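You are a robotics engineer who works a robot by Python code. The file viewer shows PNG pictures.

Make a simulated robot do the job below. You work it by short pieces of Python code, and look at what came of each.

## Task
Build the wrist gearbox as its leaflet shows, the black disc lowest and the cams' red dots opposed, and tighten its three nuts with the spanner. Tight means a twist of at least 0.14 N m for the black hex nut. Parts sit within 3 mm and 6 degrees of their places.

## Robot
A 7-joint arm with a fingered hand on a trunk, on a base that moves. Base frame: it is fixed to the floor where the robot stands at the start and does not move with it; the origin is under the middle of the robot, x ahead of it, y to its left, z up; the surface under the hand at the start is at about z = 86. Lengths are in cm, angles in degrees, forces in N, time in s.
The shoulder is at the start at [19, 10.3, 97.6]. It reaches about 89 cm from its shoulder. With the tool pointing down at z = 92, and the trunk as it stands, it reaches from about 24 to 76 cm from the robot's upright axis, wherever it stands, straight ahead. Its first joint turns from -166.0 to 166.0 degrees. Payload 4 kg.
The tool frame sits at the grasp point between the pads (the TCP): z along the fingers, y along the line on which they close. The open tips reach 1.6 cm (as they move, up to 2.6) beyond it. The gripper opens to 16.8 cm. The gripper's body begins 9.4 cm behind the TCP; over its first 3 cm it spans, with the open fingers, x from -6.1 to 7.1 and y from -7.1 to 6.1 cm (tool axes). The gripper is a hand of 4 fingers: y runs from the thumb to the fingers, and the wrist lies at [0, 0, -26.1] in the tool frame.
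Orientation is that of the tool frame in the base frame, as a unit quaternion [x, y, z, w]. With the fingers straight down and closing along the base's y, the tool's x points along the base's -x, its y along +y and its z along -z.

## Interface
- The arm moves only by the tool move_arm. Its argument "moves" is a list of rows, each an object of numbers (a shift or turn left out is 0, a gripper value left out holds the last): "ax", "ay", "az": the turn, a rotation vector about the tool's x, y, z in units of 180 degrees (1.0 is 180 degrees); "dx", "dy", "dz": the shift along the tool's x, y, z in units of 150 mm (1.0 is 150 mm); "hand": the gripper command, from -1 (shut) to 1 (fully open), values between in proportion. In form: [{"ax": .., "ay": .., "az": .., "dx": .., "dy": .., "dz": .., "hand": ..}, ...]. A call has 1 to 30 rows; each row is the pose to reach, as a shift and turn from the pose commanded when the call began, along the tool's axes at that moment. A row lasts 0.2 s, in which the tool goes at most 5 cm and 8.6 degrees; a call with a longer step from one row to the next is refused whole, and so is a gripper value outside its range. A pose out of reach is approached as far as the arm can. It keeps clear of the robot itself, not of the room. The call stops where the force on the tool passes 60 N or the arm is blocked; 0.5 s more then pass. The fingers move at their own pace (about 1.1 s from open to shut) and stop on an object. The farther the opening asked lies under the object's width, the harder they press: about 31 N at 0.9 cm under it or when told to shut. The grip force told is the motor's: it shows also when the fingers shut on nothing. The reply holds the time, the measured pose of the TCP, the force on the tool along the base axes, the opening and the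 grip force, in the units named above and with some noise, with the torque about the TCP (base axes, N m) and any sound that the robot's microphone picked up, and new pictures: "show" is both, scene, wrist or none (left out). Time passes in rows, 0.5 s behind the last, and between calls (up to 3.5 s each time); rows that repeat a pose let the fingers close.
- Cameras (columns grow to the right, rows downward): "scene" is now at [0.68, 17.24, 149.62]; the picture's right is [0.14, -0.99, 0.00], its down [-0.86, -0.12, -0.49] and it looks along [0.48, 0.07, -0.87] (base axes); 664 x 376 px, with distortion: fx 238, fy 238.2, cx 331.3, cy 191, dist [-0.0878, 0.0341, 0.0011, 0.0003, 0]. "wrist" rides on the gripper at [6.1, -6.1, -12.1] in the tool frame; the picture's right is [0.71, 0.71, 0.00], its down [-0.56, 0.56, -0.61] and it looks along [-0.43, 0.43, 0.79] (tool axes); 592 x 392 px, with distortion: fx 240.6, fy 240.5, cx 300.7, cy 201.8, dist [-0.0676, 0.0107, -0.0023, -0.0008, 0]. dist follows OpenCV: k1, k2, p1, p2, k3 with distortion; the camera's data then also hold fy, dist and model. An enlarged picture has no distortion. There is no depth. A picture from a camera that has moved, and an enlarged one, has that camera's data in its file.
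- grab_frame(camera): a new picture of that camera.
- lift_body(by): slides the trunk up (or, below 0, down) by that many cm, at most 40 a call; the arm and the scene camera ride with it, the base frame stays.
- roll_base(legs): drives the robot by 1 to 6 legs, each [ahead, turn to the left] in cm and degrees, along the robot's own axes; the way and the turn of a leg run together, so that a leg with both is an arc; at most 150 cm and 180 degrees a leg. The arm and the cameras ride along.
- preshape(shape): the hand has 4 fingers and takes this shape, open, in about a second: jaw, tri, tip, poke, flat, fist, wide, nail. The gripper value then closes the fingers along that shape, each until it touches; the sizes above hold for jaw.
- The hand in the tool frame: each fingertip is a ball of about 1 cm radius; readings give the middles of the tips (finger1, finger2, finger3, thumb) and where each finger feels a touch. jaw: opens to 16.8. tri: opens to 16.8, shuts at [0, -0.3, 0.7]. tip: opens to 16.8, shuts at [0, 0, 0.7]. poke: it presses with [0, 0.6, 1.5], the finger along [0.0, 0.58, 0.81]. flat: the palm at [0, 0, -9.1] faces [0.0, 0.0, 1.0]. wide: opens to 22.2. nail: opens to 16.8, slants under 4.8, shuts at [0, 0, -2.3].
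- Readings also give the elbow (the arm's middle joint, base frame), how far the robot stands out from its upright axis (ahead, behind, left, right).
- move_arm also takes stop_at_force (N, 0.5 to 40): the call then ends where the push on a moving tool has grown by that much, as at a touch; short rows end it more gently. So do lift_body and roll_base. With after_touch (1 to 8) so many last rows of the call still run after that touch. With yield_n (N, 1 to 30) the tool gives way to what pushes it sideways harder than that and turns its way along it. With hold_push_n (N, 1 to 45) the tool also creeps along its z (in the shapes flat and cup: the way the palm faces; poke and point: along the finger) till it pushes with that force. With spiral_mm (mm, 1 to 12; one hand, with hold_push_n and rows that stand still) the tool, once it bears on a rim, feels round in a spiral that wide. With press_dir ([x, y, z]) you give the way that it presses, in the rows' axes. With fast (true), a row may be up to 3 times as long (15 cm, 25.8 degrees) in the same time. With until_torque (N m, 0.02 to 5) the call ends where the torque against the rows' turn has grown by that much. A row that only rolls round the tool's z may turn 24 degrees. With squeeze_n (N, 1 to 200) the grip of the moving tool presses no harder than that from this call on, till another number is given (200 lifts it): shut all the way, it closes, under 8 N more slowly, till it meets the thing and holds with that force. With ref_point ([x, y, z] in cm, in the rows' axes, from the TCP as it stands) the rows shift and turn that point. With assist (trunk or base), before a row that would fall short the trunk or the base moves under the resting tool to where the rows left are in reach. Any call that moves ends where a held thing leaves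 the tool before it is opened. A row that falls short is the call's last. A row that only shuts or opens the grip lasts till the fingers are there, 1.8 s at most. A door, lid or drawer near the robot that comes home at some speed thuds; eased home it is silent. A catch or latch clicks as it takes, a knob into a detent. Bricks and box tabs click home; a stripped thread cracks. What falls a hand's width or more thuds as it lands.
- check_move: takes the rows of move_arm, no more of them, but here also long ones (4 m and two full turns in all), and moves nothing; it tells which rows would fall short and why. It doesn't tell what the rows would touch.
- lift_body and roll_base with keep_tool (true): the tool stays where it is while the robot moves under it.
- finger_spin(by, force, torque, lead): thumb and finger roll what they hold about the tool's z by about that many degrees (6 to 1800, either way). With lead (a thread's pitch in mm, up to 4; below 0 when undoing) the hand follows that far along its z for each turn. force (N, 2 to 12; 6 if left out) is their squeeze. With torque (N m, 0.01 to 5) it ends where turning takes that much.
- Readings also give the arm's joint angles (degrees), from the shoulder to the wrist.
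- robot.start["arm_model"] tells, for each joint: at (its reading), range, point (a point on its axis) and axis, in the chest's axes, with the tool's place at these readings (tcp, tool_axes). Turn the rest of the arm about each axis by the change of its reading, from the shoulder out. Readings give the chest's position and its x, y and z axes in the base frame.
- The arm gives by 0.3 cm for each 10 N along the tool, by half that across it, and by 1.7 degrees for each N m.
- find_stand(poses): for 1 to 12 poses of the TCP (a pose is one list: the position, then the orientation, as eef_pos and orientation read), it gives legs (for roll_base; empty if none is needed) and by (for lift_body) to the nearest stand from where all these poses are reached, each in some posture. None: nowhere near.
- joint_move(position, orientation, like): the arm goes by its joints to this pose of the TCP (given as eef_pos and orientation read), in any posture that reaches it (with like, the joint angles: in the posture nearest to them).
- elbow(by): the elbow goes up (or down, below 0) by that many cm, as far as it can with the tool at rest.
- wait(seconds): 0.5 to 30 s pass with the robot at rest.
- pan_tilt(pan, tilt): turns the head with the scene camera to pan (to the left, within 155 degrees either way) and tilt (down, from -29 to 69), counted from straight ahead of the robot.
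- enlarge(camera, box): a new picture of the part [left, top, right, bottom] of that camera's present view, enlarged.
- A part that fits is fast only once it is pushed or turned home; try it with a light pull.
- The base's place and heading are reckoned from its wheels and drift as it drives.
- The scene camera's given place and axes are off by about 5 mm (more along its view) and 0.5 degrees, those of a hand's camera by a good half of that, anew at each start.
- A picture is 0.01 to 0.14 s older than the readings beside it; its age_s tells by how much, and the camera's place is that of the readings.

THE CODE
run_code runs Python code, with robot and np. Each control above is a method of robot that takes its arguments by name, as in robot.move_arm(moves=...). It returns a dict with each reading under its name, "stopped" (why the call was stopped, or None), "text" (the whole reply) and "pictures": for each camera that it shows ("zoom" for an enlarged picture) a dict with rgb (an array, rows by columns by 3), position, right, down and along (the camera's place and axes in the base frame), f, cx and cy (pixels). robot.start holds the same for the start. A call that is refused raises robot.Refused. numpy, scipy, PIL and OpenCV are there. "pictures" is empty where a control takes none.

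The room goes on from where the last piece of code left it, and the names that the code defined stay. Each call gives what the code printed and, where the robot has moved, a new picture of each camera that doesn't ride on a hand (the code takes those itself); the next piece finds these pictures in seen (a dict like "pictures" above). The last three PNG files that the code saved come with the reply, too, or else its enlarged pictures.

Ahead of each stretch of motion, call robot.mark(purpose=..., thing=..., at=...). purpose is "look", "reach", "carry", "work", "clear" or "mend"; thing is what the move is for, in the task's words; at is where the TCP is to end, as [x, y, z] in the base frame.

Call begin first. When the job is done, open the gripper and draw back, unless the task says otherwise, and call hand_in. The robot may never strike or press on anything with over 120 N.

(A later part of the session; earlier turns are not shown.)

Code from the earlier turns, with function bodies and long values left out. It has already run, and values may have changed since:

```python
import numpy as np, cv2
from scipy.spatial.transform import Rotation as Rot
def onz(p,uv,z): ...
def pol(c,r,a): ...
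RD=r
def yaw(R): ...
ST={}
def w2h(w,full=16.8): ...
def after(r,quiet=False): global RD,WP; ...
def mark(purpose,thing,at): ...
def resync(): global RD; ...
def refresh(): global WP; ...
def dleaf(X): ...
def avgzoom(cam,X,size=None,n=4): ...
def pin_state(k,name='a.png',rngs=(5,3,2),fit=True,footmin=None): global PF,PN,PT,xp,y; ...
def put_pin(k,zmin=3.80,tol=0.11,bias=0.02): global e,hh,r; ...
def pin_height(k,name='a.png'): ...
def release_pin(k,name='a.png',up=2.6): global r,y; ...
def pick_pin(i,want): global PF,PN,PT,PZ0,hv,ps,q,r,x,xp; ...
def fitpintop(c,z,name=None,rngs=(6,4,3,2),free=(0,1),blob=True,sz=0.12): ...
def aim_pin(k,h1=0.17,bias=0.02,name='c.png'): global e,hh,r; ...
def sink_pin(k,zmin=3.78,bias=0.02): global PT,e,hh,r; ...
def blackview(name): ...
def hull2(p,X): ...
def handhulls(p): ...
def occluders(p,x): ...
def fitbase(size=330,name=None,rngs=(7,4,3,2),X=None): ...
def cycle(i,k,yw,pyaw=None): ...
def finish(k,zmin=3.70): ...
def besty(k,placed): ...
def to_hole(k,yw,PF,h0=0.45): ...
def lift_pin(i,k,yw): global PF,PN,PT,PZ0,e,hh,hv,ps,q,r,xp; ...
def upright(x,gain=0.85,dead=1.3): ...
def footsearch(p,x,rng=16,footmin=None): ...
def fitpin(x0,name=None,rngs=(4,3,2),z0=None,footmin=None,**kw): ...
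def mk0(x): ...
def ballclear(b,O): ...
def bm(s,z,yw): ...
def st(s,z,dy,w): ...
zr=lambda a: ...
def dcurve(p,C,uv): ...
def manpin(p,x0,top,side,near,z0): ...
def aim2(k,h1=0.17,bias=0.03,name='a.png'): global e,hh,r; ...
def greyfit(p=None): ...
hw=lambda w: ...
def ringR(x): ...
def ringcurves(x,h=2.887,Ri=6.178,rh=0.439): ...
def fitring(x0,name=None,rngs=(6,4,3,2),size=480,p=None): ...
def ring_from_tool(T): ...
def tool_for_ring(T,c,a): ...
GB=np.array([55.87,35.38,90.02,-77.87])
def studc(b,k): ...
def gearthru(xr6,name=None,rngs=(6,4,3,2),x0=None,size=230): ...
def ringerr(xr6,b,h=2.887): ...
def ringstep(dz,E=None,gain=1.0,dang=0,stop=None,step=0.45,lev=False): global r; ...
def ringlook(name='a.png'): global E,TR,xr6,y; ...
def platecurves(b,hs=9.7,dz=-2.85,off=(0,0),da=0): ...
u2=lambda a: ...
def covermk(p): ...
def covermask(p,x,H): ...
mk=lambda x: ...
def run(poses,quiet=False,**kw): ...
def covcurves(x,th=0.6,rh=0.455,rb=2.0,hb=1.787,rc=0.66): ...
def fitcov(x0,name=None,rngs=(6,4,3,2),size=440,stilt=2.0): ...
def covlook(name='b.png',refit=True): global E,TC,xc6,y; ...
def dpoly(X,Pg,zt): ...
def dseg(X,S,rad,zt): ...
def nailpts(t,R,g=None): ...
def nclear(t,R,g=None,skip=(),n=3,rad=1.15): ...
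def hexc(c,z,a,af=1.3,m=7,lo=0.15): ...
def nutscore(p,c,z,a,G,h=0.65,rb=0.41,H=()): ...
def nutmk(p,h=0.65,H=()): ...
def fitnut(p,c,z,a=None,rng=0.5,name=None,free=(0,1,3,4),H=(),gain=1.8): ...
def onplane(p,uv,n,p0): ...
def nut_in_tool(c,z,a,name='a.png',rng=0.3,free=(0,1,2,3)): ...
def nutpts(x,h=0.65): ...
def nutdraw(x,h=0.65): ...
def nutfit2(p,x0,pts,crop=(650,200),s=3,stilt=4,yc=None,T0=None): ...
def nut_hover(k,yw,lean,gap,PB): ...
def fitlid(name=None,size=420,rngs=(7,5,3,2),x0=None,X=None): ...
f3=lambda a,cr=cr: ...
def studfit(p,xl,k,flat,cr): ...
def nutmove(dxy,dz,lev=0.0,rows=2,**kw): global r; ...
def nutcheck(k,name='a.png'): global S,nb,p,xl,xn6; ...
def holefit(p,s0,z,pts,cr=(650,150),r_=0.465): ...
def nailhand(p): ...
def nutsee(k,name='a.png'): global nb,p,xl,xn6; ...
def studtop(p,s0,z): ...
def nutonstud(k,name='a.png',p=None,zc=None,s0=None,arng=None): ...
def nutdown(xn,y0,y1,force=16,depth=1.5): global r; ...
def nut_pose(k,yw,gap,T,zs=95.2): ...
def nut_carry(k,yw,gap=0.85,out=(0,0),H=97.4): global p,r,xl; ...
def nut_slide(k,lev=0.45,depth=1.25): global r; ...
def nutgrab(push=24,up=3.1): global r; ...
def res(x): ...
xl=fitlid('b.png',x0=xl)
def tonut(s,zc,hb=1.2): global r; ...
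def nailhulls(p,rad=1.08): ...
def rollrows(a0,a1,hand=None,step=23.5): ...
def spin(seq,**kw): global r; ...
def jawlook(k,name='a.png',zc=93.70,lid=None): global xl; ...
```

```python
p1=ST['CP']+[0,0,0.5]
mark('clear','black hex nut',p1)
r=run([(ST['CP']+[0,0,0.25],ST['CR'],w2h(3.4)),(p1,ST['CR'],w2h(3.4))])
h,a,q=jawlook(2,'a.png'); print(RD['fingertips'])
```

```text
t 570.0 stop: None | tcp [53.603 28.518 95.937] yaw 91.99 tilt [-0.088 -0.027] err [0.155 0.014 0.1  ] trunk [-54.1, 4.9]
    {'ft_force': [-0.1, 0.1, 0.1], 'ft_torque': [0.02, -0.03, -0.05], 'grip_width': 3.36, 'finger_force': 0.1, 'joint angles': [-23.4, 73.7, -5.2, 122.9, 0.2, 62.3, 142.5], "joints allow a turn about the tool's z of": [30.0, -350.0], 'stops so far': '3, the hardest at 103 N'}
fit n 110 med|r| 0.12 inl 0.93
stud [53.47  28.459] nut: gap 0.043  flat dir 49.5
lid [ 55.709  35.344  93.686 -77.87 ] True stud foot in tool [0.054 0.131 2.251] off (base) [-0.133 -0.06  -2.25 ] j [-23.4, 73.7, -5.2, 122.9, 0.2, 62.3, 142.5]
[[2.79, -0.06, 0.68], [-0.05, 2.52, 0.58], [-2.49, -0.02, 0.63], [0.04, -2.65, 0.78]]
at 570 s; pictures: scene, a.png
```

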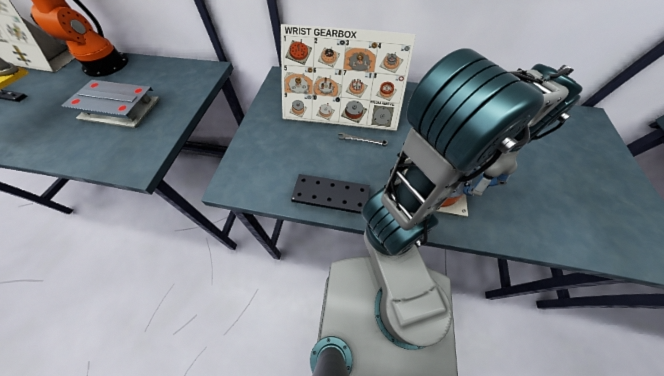

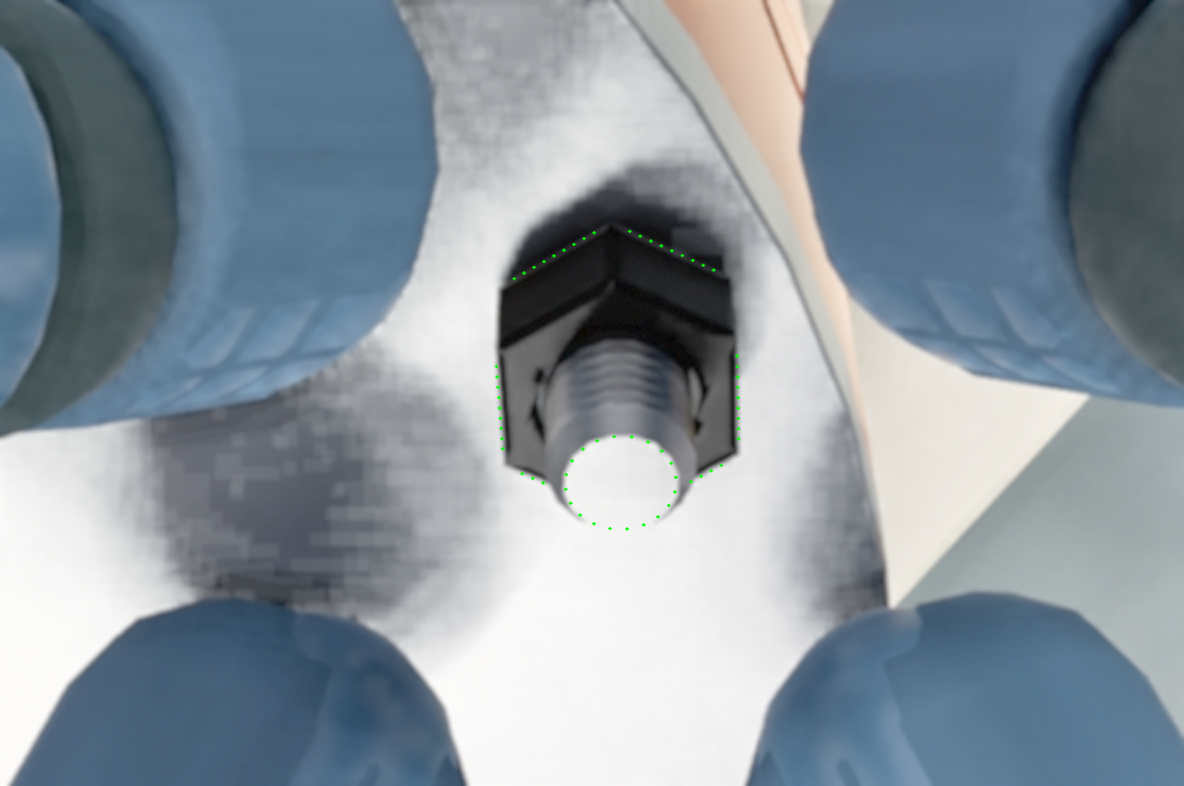

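```python
def hop(k,yaw1,zend=96.0,op=3.4,n=17):
    "to stud k over the boss, winding back (yaw grows) on the way"
    global r
    p0=ST['CP'].copy(); y0=yaw(ST['CR']); dy=(yaw1-y0)%360
    if dy<150: dy+=360
    s=studc(GB,k); p1=np.r_[s,zend]
    P=np.array([p0,np.r_[p0[:2],97.9],np.r_[s,97.9],p1])
    w=np.ones(n); w[0]=w[-1]=0.55; f=np.cumsum(w)/w.sum()
    sm=lambda u:(lambda u:u*u*(3-2*u))(np.clip(u,0,1))
    rows=[]
    for u in f:
        xy=p0[:2]+(s-p0[:2])*sm((u-0.1)/0.75); z=p0[2]+(98.0-p0[2])*sm(u/0.22)+(zend-98.0)*sm((u-0.76)/0.24)
        d=ST['CR'].inv().apply(np.r_[xy,z]-p0)/15
        rows.append(dict(dx=float(d[0]),dy=float(d[1]),dz=float(d[2]),az=float(-dy*u/180),hand=w2h(op)))
    return rows,p1,dy
rows,p1,dy=hop(1,57); print(dy,p1); 
for q in rows: print({k:round(v,3) for k,v in q.items()})
print(robot.check_move(moves=rows)['text'])
```

```text
325.18110028714915 [51.04 40.72 96.  ]
{'dx': 0.0, 'dy': -0.0, 'dz': -0.009, 'az': -0.062, 'hand': -0.595}
{'dx': 0.0, 'dy': -0.0, 'dz': -0.059, 'az': -0.174, 'hand': -0.595}
{'dx': -0.014, 'dy': 0.002, 'dz': -0.117, 'az': -0.286, 'hand': -0.595}
{'dx': -0.057, 'dy': 0.009, 'dz': -0.144, 'az': -0.398, 'hand': -0.595}
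{'dx': -0.122, 'dy': 0.02, 'dz': -0.144, 'az': -0.511, 'hand': -0.595}
{'dx': -0.205, 'dy': 0.034, 'dz': -0.144, 'az': -0.623, 'hand': -0.595}
{'dx': -0.299, 'dy': 0.049, 'dz': -0.144, 'az': -0.735, 'hand': -0.595}
{'dx': -0.4, 'dy': 0.066, 'dz': -0.144, 'az': -0.847, 'hand': -0.595}
{'dx': -0.501, 'dy': 0.082, 'dz': -0.144, 'az': -0.959, 'hand': -0.595}
{'dx': -0.597, 'dy': 0.098, 'dz': -0.145, 'az': -1.072, 'hand': -0.595}
{'dx': -0.682, 'dy': 0.112, 'dz': -0.145, 'az': -1.184, 'hand': -0.595}
{'dx': -0.751, 'dy': 0.123, 'dz': -0.145, 'az': -1.296, 'hand': -0.595}
{'dx': -0.799, 'dy': 0.131, 'dz': -0.142, 'az': -1.408, 'hand': -0.595}
{'dx': -0.819, 'dy': 0.134, 'dz': -0.109, 'az': -1.52, 'hand': -0.595}
{'dx': -0.819, 'dy': 0.135, 'dz': -0.058, 'az': -1.633, 'hand': -0.595}
{'dx': -0.819, 'dy': 0.135, 'dz': -0.019, 'az': -1.745, 'hand': -0.595}
{'dx': -0.819, 'dy': 0.135, 'dz': -0.011, 'az': -1.807, 'hand': -0.595}
every row is in reach
fingertips at the last pose, as now bent (base frame): [[49.7, 38.5, 95.4], [49.1, 42.1, 95.5], [52.6, 42.9, 95.5], [53.4, 39.3, 95.4]]
at 570 s; pictures: scene
```

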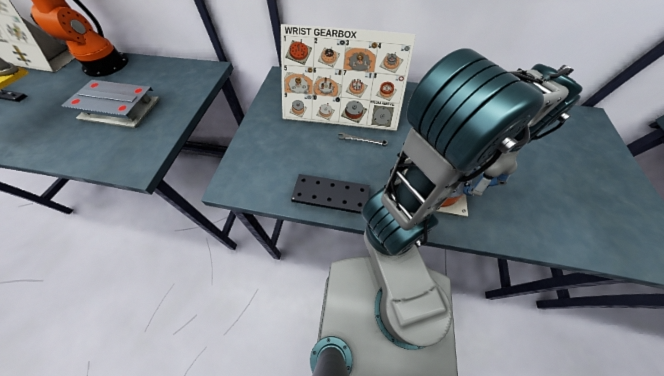

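```python
def dohop(rows,p1,dy):
    global r
    mark('reach','black hex nut',p1)
    try: r=robot.move_arm(moves=rows)
    except robot.Refused as e:
        print('refused',e); r=robot.move_arm(moves=rows,fast=True)
    ST['CP']=p1.copy(); ST['CR']=zr(dy)*ST['CR']; ST['hand']=rows[-1]['hand']; after(r)
    if r['stopped']: resync()
dohop(rows,p1,dy)
h,a,q=jawlook(1,'a.png'); print(RD['fingertips'])
```

```text
refused row 2 steps farther than a row can; nothing moved
t 573.8 stop: None | tcp [51.109 40.763 96.035] yaw 57.13 tilt [-0.13  -0.195] err [0.069 0.043 0.035] trunk [-54.1, 4.9]
    {'ft_force': [-0.2, 0.1, 0.5], 'ft_torque': [-0.01, -0.01, 0.02], 'grip_width': 3.32, 'finger_force': 0.1, 'joint angles': [-10.4, 27.9, -27.6, 142.1, 0.6, 65.6, -150.2], "joints allow a turn about the tool's z of": [330.0, -50.0], 'stops so far': '3, the hardest at 103 N'}
fit n 56 med|r| 0.11 inl 1.00
stud [50.892 40.786] nut: gap 0.485  flat dir 11.4
lid [ 55.769  35.451  93.701 -77.87 ] True stud foot in tool [0.089 0.195 2.335] off (base) [-0.218  0.023 -2.335] j [-10.4, 27.9, -27.6, 142.1, 0.6, 65.6, -150.2]
[[2.79, -0.06, 0.68], [0.0, 2.65, 0.77], [-2.68, -0.02, 0.75], [0.04, -2.65, 0.78]]
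at 574 s; pictures: scene, a.png
```

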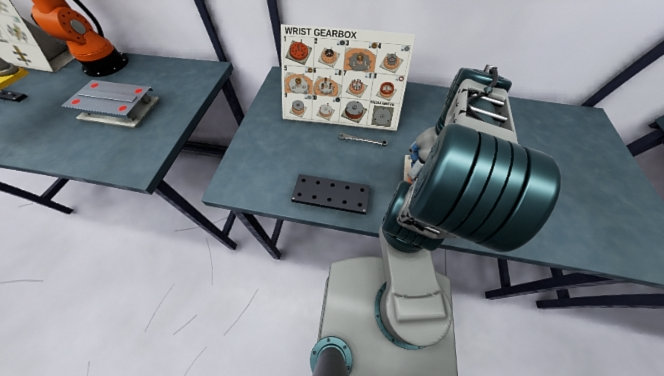

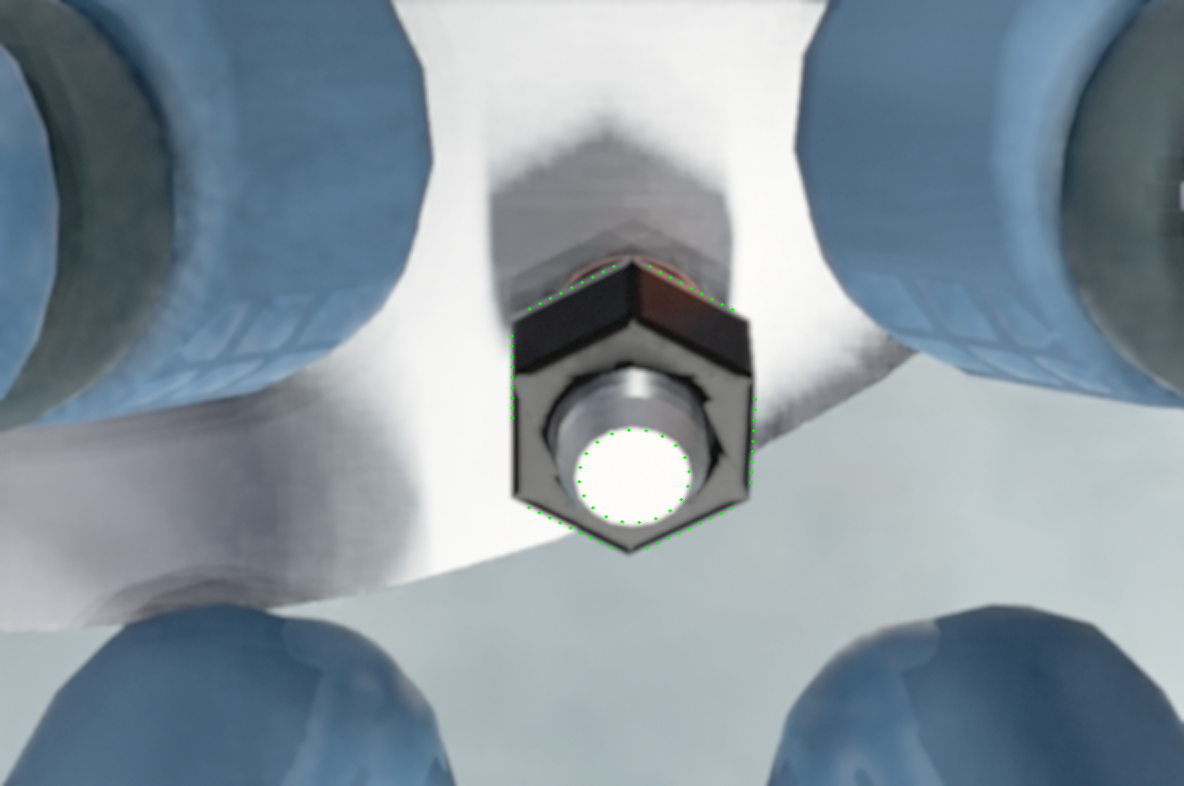

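```python
def centre(q,z=2.335-0.5):
    t,R=ST['M']; d=R.apply([q[0]+0.085,q[1]-0.085,0])[:2]; p1=ST['CP']+np.r_[d,-(q[2]-z)]
    mark('reach','black hex nut',p1); p0=ST['CP'].copy()
    return run([((p0+p1)/2,ST['CR'],w2h(2.2)),(p1,ST['CR'],w2h(2.2))])
centre(q)
mark('work','black hex nut',ST['CP'])
r=spin([('h',0.6),('r',305),('h',2.2),('r',0)],squeeze_n=4)
h,a,q=jawlook(1,'a.png'); print(RD['fingertips'])
```

```text
t 574.6 stop: None | tcp [51.051 40.662 95.598] yaw 56.77 tilt [-0.042 -0.158] err [0.198 0.028 0.098] trunk [-54.1, 4.9]
    {'ft_force': [0.5, -0.2, 0.7], 'ft_torque': [0.01, 0.0, -0.02], 'grip_width': 2.29, 'finger_force': 0.0, 'joint angles': [-10.3, 28.0, -27.7, 143.2, 0.4, 64.6, -150.0], "joints allow a turn about the tool's z of": [330.0, -50.0], 'stops so far': '3, the hardest at 103 N'}
t 582.0 stop: None | tcp [51.102 40.45  95.573] yaw 57.17 tilt [ 0.143 -0.016] err [ 0.249 -0.184  0.073] trunk [-54.1, 4.9]
    {'ft_force': [0.9, -0.7, 0.3], 'ft_torque': [0.02, 0.0, -0.01], 'grip_width': 2.2, 'finger_force': 0.0, 'joint angles': [-11.0, 29.6, -27.3, 142.8, 0.2, 64.4, -151.1], "joints allow a turn about the tool's z of": [330.0, -50.0], 'stops so far': '3, the hardest at 103 N'}
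fit n 57 med|r| 0.10 inl 0.98
stud [50.928 40.606] nut: gap 0.368  flat dir 24.5
lid [ 55.82  35.28  93.74 -77.87] True stud foot in tool [-0.034  0.235  1.832] off (base) [-0.174  0.156 -1.833] j [-11.0, 29.6, -27.3, 142.8, 0.2, 64.4, -151.1]
[[2.12, -0.02, 0.7], [0.02, 2.01, 0.7], [-1.97, -0.04, 0.68], [-0.01, -1.97, 0.58]]
at 582 s; pictures: scene, a.png
```

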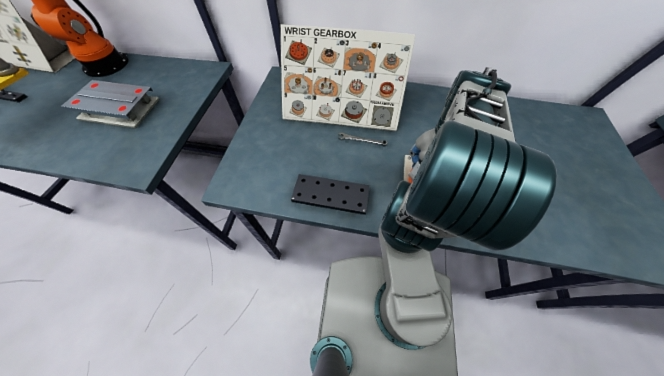

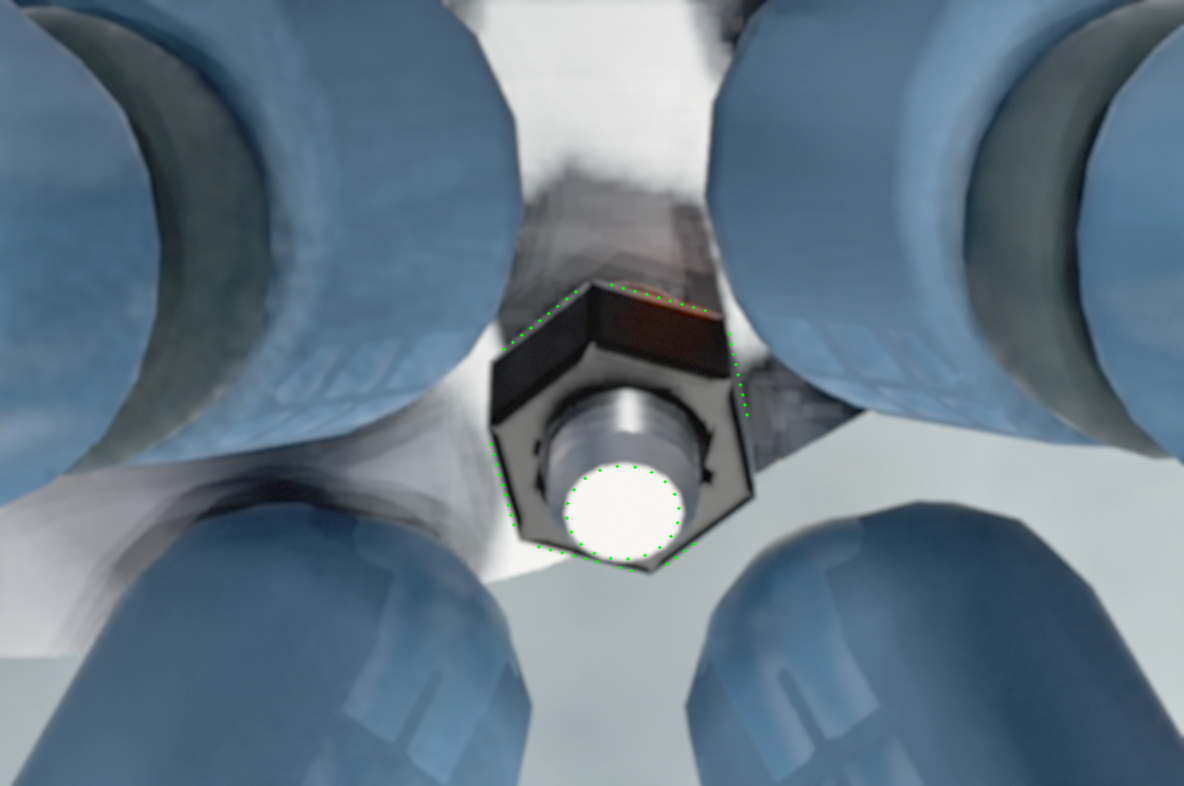

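```python
def stroke(ang=305,dz=0.0,back=True,op=2.2):
    global r
    rows=[dict(az=0,dz=dz/15,hand=w2h(0.6))]+[dict(az=b/180,dz=dz/15) for b in rollrows(0,ang)]+[dict(az=ang/180,dz=dz/15,hand=w2h(op))]
    if back: rows+=[dict(az=b/180,dz=dz/15) for b in rollrows(ang,0)]
    r=robot.move_arm(moves=rows,squeeze_n=4); ST['CP']=ST['CP']-[0,0,dz]
    if not back: ST['CR']=ST['CR']*Rot.from_euler('z',ang,degrees=True)
    ST['hand']=w2h(op); after(r)
    if r['stopped']: resync()
    return r
for i in range(2):
    r=stroke(dz=0.04)
    if r['stopped']: break
    h,a,q=jawlook(1,'ab'[i]+'.png')
```

```text
t 589.5 stop: None | tcp [51.191 40.538 95.49 ] yaw 57.37 tilt [-0.243  0.15 ] err [ 0.338 -0.096  0.03 ] trunk [-54.1, 4.9]
    {'ft_force': [-0.2, -0.7, 0.5], 'ft_torque': [-0.01, 0.0, 0.02], 'grip_width': 2.2, 'finger_force': 0.2, 'joint angles': [-11.3, 30.5, -27.0, 142.7, -0.1, 64.4, -151.5], "joints allow a turn about the tool's z of": [330.0, -50.0], 'stops so far': '3, the hardest at 103 N'}
fit n 57 med|r| 0.12 inl 1.00
stud [50.998 40.69 ] nut: gap 0.306  flat dir 28.5
lid [ 55.867  35.336  93.658 -77.87 ] True stud foot in tool [-0.024  0.235  1.834] off (base) [-0.192  0.152 -1.832] j [-11.3, 30.5, -27.0, 142.7, -0.1, 64.4, -151.5]
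t 596.9 stop: None | tcp [51.    40.753 95.392] yaw 57.16 tilt [ 0.223 -0.141] err [ 0.146  0.12  -0.028] trunk [-54.1, 4.9]
    {'ft_force': [0.8, 0.0, -0.1], 'ft_torque': [0.02, 0.01, -0.01], 'grip_width': 2.25, 'finger_force': 0.1, 'joint angles': [-12.5, 32.2, -26.9, 142.6, 0.2, 64.1, -152.1], "joints allow a turn about the tool's z of": [330.0, -50.0], 'stops so far': '3, the hardest at 103 N'}
fit n 57 med|r| 0.09 inl 0.98
stud [50.873 40.858] nut: gap 0.218  flat dir 35.7
lid [ 55.768  35.533  93.639 -77.87 ] True stud foot in tool [-0.019  0.171  1.753] off (base) [-0.126  0.105 -1.754] j [-12.5, 32.2, -26.9, 142.6, 0.2, 64.1, -152.1]
at 597 s; pictures: scene, a.png, b.png
```

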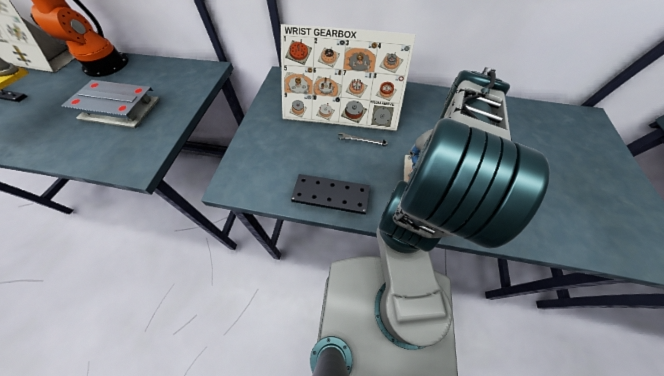

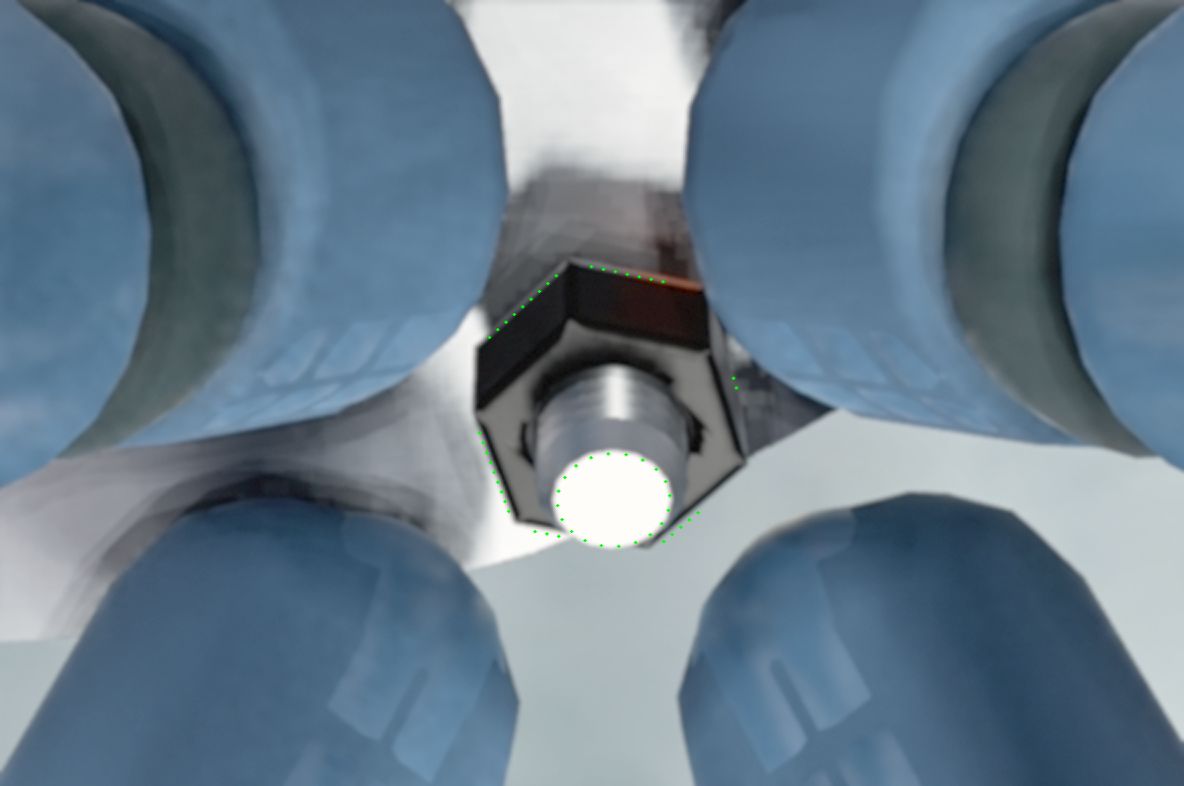

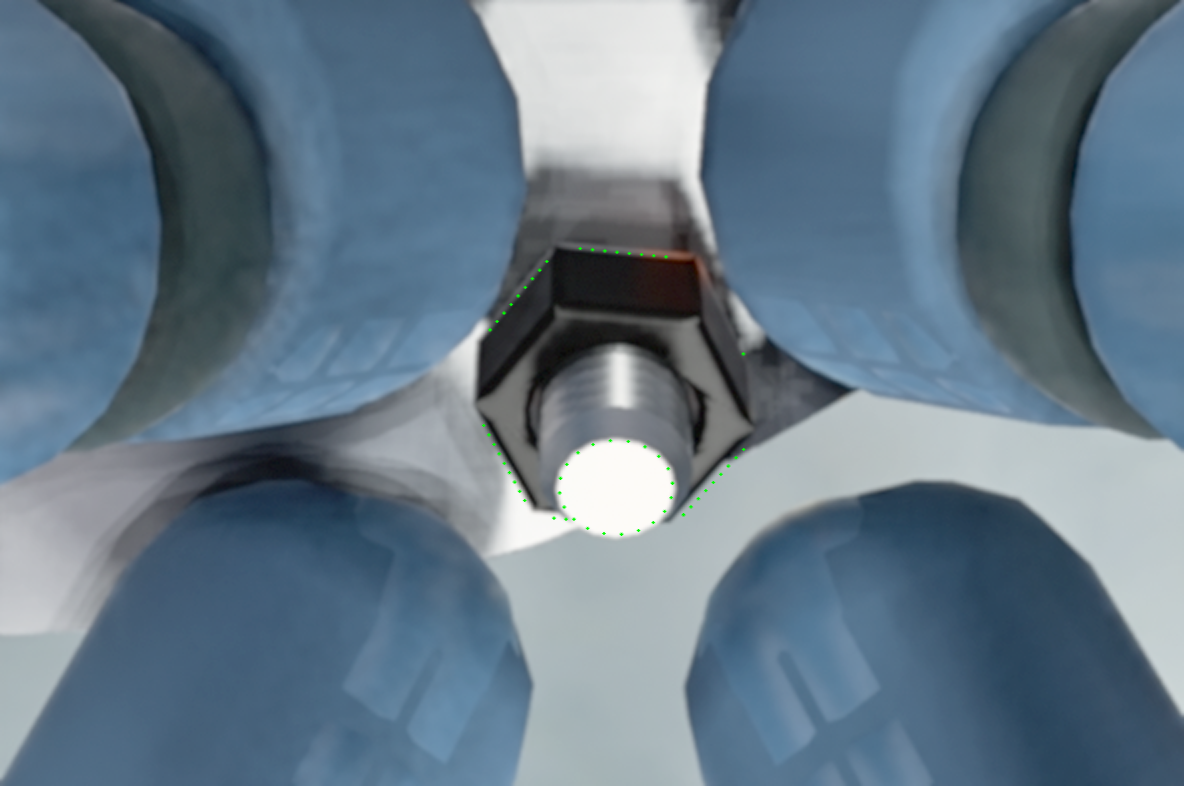

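```python
r=stroke(dz=0.0)
h,a,q=jawlook(1,'a.png')
```

```text
t 604.4 stop: None | tcp [50.979 40.639 95.431] yaw 57.11 tilt [-0.007  0.21 ] err [0.126 0.005 0.011] trunk [-54.1, 4.9]
    {'ft_force': [0.4, -1.3, 0.2], 'ft_torque': [0.01, 0.02, 0.0], 'grip_width': 2.19, 'finger_force': 0.1, 'joint angles': [-12.7, 33.3, -26.7, 142.5, -0.4, 64.3, -152.5], "joints allow a turn about the tool's z of": [330.0, -50.0], 'stops so far': '3, the hardest at 103 N'}
fit n 58 med|r| 0.10 inl 1.00
stud [50.898 40.81 ] nut: gap 0.134  flat dir 6.0
lid [ 55.765  35.466  93.663 -77.87 ] True stud foot in tool [-0.095  0.157  1.769] off (base) [-0.081  0.171 -1.768] j [-12.7, 33.3, -26.7, 142.5, -0.4, 64.3, -152.5]
at 604 s; pictures: scene, a.png
```

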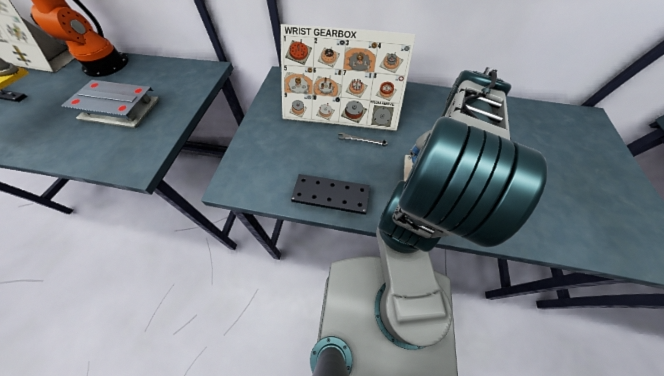

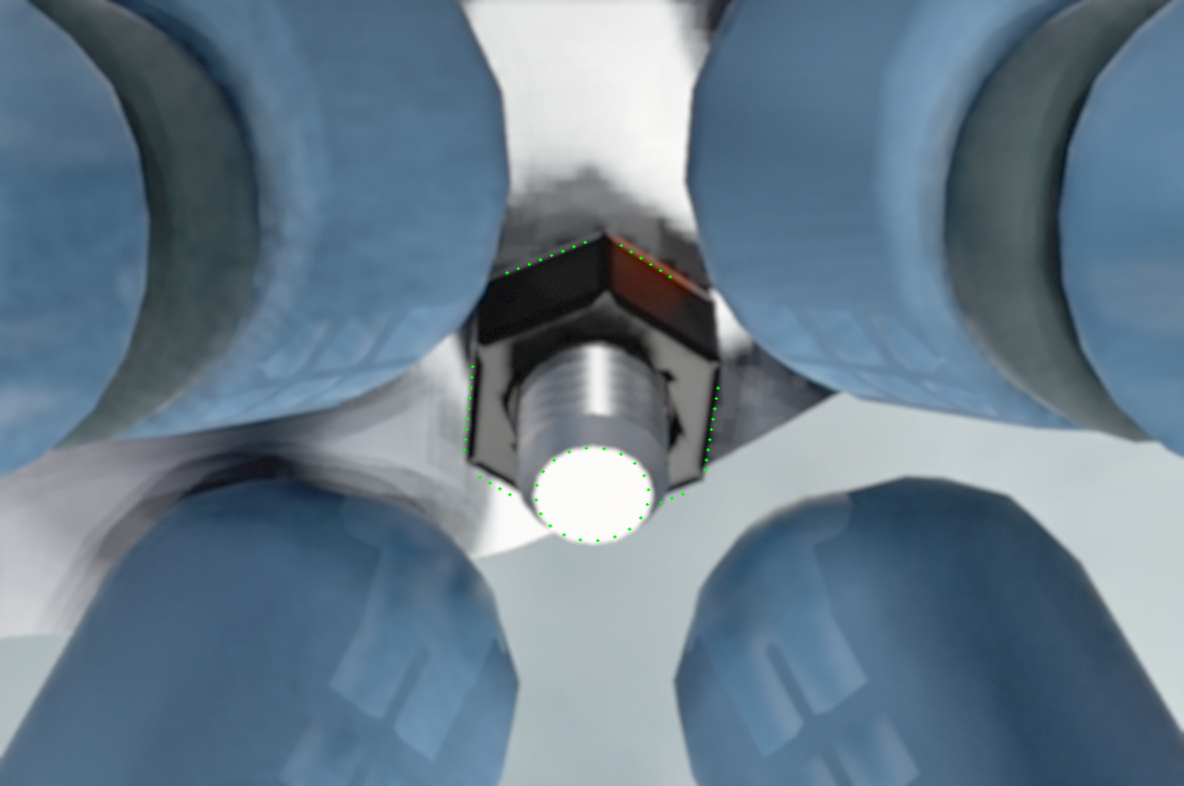

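```python
def laststroke(ang=305):
    global r
    rows=[dict(az=0,hand=w2h(0.6))]+[dict(az=b/180) for b in rollrows(0,ang)]+[dict(az=ang/180,hand=w2h(2.4)),dict(az=ang/180,dz=-0.25/15,hand=w2h(3.4)),dict(az=ang/180,dz=-0.5/15,hand=w2h(3.4))]
    r=robot.move_arm(moves=rows,squeeze_n=4); ST['CP']=ST['CP']+[0,0,0.5]; ST['CR']=ST['CR']*Rot.from_euler('z',ang,degrees=True); ST['hand']=w2h(3.4); after(r)
    if r['stopped']: resync()
    return r
r=laststroke()
h,a,q=jawlook(1,'a.png')
```

```text
t 609.4 stop: None | tcp [51.018 40.583 95.981] yaw 112.03 tilt [-0.043 -0.258] err [ 0.165 -0.051  0.061] trunk [-54.1, 4.9]
    {'ft_force': [0.0, 0.7, 0.7], 'ft_torque': [-0.02, 0.01, 0.02], 'grip_width': 3.42, 'finger_force': 0.0, 'joint angles': [-41.1, 73.5, -11.4, 129.0, 0.6, 62.4, 139.9], "joints allow a turn about the tool's z of": [30.0, -350.0], 'stops so far': '3, the hardest at 103 N'}
fit n 51 med|r| 0.26 inl 0.92
stud [50.856 40.622] nut: gap 0.060  flat dir 44.4
lid [ 55.714  35.268  93.675 -77.87 ] True stud foot in tool [-0.106  0.13   2.306] off (base) [-0.162  0.039 -2.306] j [-41.1, 73.5, -11.4, 129.0, 0.6, 62.4, 139.9]
at 609 s; pictures: scene, a.png
```

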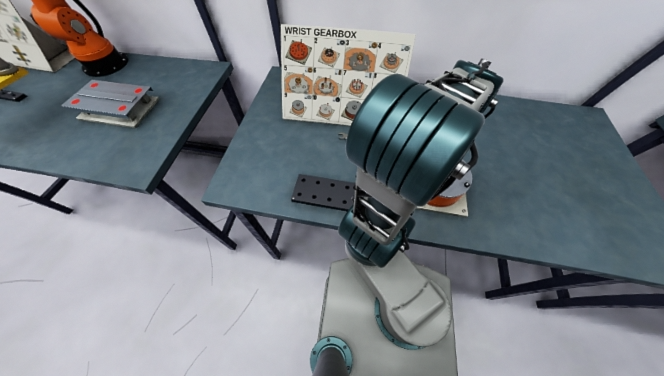

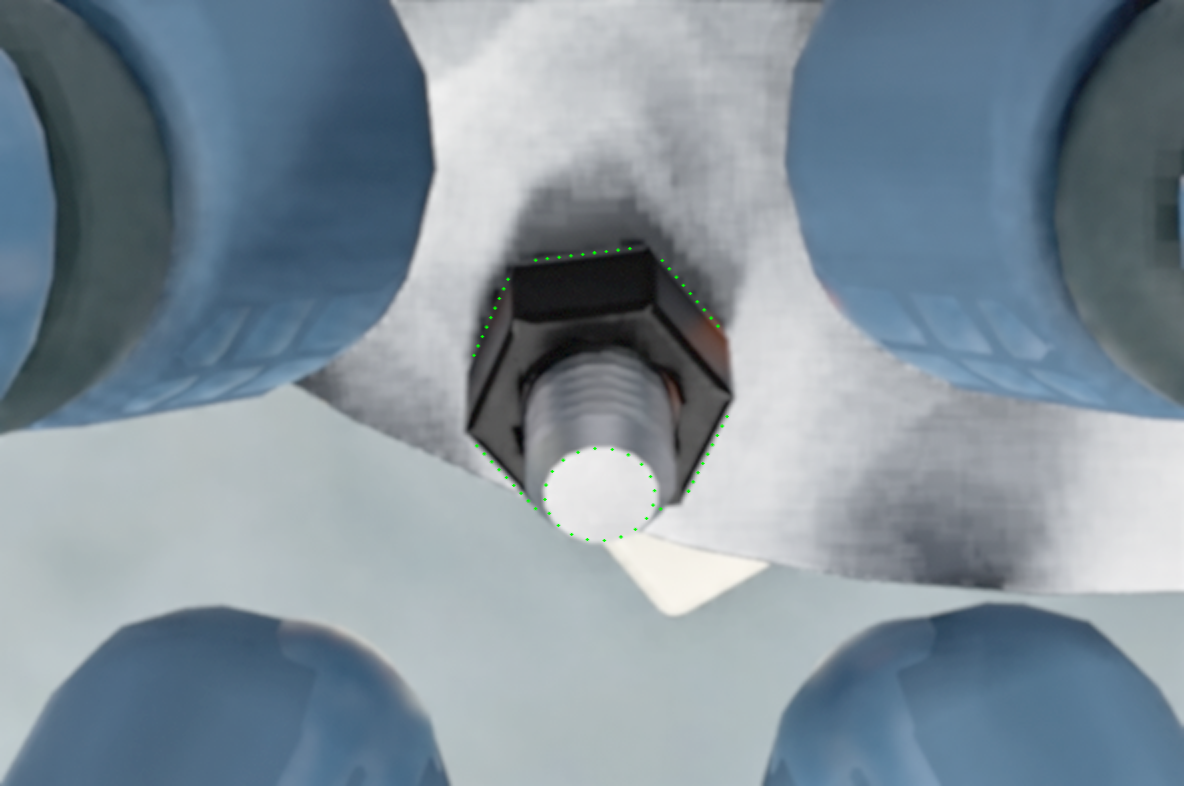

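```python
rows,p1,dy=hop(0,57,n=16); print(dy,p1, robot.check_move(moves=rows)['text'])
mark('reach','black hex nut',p1)
r=robot.move_arm(moves=rows,fast=True); ST['CP']=p1.copy(); ST['CR']=zr(dy)*ST['CR']; ST['hand']=rows[-1]['hand']; after(r)
if r['stopped']: resync()
h,a,q=jawlook(0,'a.png')
```

```text
305.0000081509571 [62.909 36.893 96.   ] every row is in reach
fingertips at the last pose, as now bent (base frame): [[61.7, 34.8, 95.5], [60.9, 38.4, 95.5], [64.5, 39.1, 95.4], [65.3, 35.5, 95.5]]
t 613.0 stop: None | tcp [63.186 37.023 96.027] yaw 57.10 tilt [ 0.257 -0.104] err [0.276 0.13  0.027] trunk [-54.1, 4.9]
    {'ft_force': [-0.3, 0.0, 0.2], 'ft_torque': [0.0, 0.0, -0.02], 'grip_width': 3.51, 'finger_force': 0.0, 'joint angles': [-5.7, 27.1, -1.4, 118.6, 0.2, 62.4, -153.7], "joints allow a turn about the tool's z of": [330.0, -20.0], 'stops so far': '3, the hardest at 103 N'}
fit n 50 med|r| 1.33 inl 0.40
stud [63.393 37.174] nut: gap -0.096  flat dir 7.3
lid [ 56.179  35.674  93.599 -77.87 ] False stud foot in tool [-0.237 -0.081  2.327] off (base) [ 0.207  0.151 -2.327] j [-5.7, 27.1, -1.4, 118.6, 0.2, 62.4, -153.7]
at 613 s; pictures: scene, a.png
```

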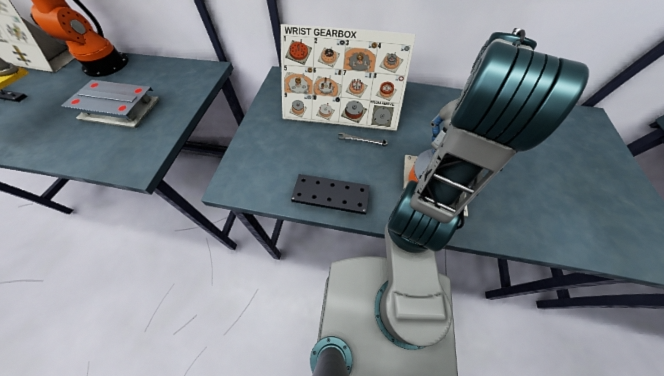

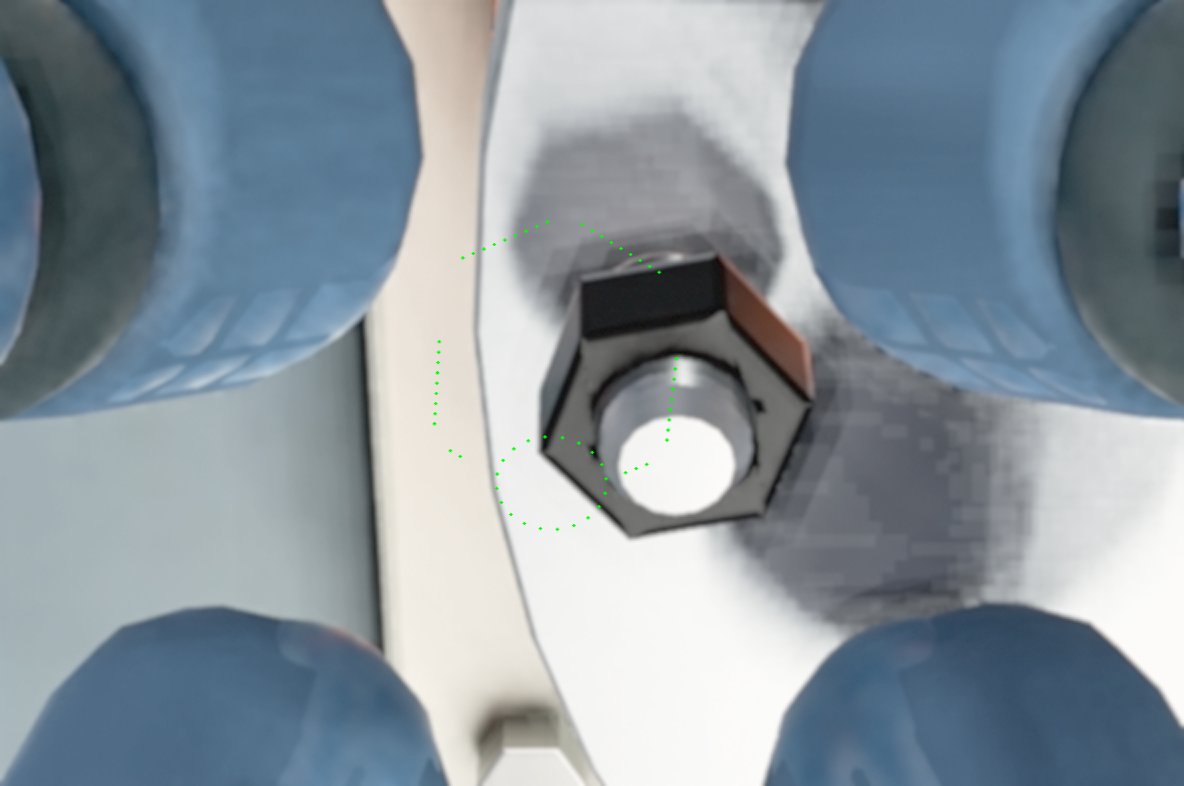

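```python
def jawlook(k,name='a.png',zc=93.70,lid=None,s0=None):
    global xl
    t,R=ST['M']; s0=(t+R.apply([0,0.12,t[2]-zc]))[:2] if s0 is None else np.array(s0); p=avgzoom('wrist',np.r_[s0,zc+0.7],98,n=5); s=studtop(p,s0,zc+1.49)
    xl=fitlid(lid,x0=np.r_[s-pol((0,0),7.2,GB[3]+90+120*k),zc,GB[3]],rngs=(5,3,2)); ok=np.linalg.norm(studc(xl,k)-(p['position'][:2]+(s-p['position'][:2])*(p['position'][2]-xl[2]-1.49)/(p['position'][2]-zc-1.49)))<0.12 and abs(xl[2]-zc)<0.3
    if ok: zc=xl[2]
    h,a=nutonstud(k,name,p=p,zc=zc,s0=s); q=R.inv().apply(np.r_[nutonstud.s,zc]-t); jawlook.off=np.r_[nutonstud.s-t[:2],zc-t[2]]
    print('lid',xl,ok,'stud foot in tool',q,'off (base)',jawlook.off,'j',RD['joint angles']); return h,a,q
s0=onz(nutonstud.p,u2(676,464) if u2.__code__.co_argcount==2 else u2((676,464)),95.19); print(s0)
h,a,q=jawlook(0,'a.png',s0=s0[:2])
```

```text
[[62.775 36.921 95.19 ]]
Traceback (most recent call last):
  File "code379", line 9, in <module>
    h,a,q=jawlook(0,'a.png',s0=s0[:2])
          ~~~~~~~^^^^^^^^^^^^^^^^^^^^^
  File "code379", line 3, in jawlook
    t,R=ST['M']; s0=(t+R.apply([0,0.12,t[2]-zc]))[:2] if s0 is None else np.array(s0); p=avgzoom('wrist',np.r_[s0,zc+0.7],98,n=5); s=studtop(p,s0,zc+1.49)
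                                                                                                         ~~~~~^^^^^^^^^^^
ValueError: all the input arrays must have same number of dimensions, but the array at index 0 has 2 dimension(s) and the array at index 1 has 1 dimension(s)
at 613 s; pictures: none, as the robot has not moved
```

```python
h,a,q=jawlook(0,'a.png',s0=s0[0,:2])
```

```text
fit n 87 med|r| 0.23 inl 0.87
stud [62.782 36.937] nut: gap 0.482  flat dir 53.5
lid [ 55.742  35.404  93.696 -77.87 ] True stud foot in tool [0.294 0.303 2.329] off (base) [-0.404 -0.086 -2.331] j [-5.7, 27.1, -1.4, 118.6, 0.2, 62.4, -153.7]
at 613 s; pictures: a.png
```

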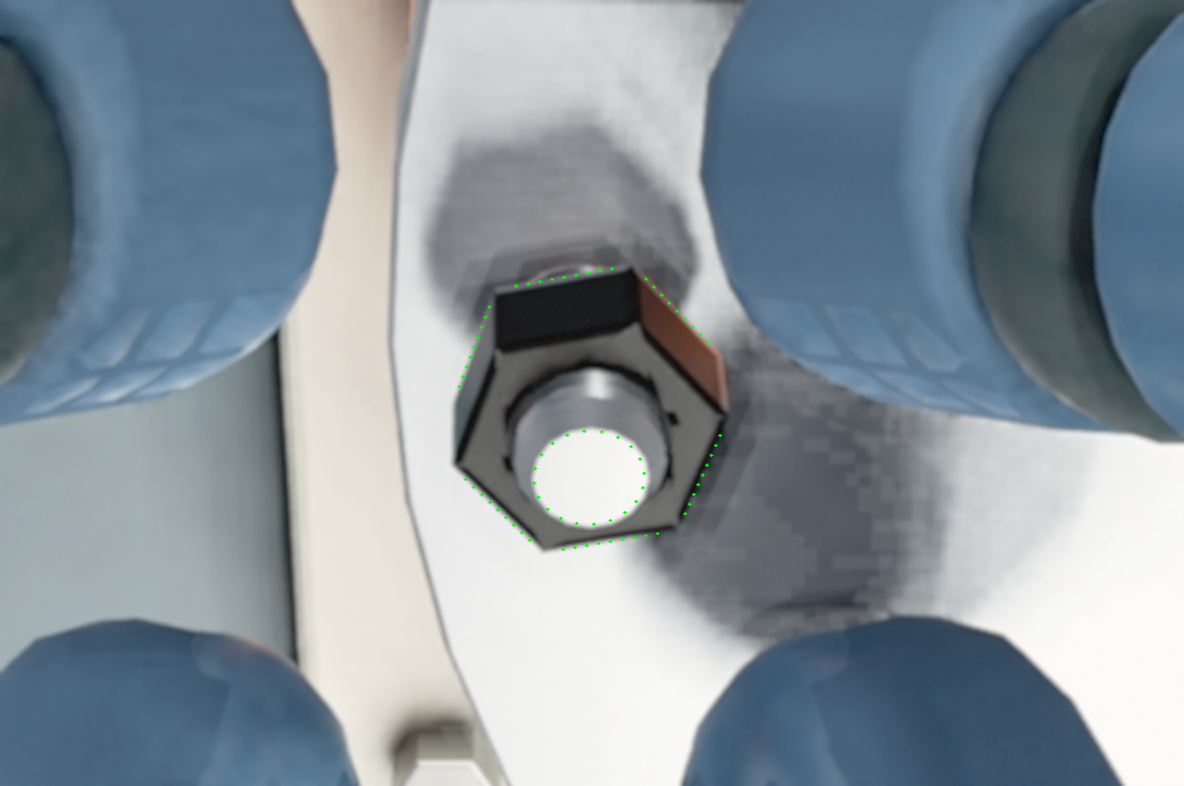

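```python
centre(np.array([0.25,0.27,q[2]]))
mark('work','black hex nut',ST['CP'])
r=stroke()
h,a,q=jawlook(0,'a.png')
```

```text
t 613.8 stop: None | tcp [62.721 36.89  95.542] yaw 56.82 tilt [ 0.367 -0.114] err [0.149 0.178 0.036] trunk [-54.1, 4.9]
    {'ft_force': [0.8, 0.3, 0.6], 'ft_torque': [-0.03, 0.04, 0.03], 'grip_width': 2.49, 'finger_force': 2.8, 'joint angles': [-5.5, 27.5, -1.9, 120.2, 0.1, 61.3, -153.9], "joints allow a turn about the tool's z of": [330.0, -20.0], 'stops so far': '3, the hardest at 103 N'}
t 621.1 stop: None | tcp [62.829 36.855 95.597] yaw 57.15 tilt [-0.168  0.008] err [0.257 0.143 0.091] trunk [-54.1, 4.9]
    {'ft_force': [0.1, -0.2, 0.1], 'ft_torque': [0.02, 0.01, 0.01], 'grip_width': 2.27, 'finger_force': 0.0, 'joint angles': [-5.7, 27.6, -1.3, 119.5, 0.2, 62.0, -154.3], "joints allow a turn about the tool's z of": [330.0, -20.0], 'stops so far': '3, the hardest at 103 N'}
fit n 70 med|r| 0.17 inl 0.93
stud [62.832 37.003] nut: gap 0.390  flat dir 23.1
lid [ 55.801  35.485  93.705 -77.87 ] True stud foot in tool [-0.129  0.073  1.892] off (base) [ 0.003  0.148 -1.892] j [-5.7, 27.6, -1.3, 119.5, 0.2, 62.0, -154.3]
at 621 s; pictures: scene, a.png
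```

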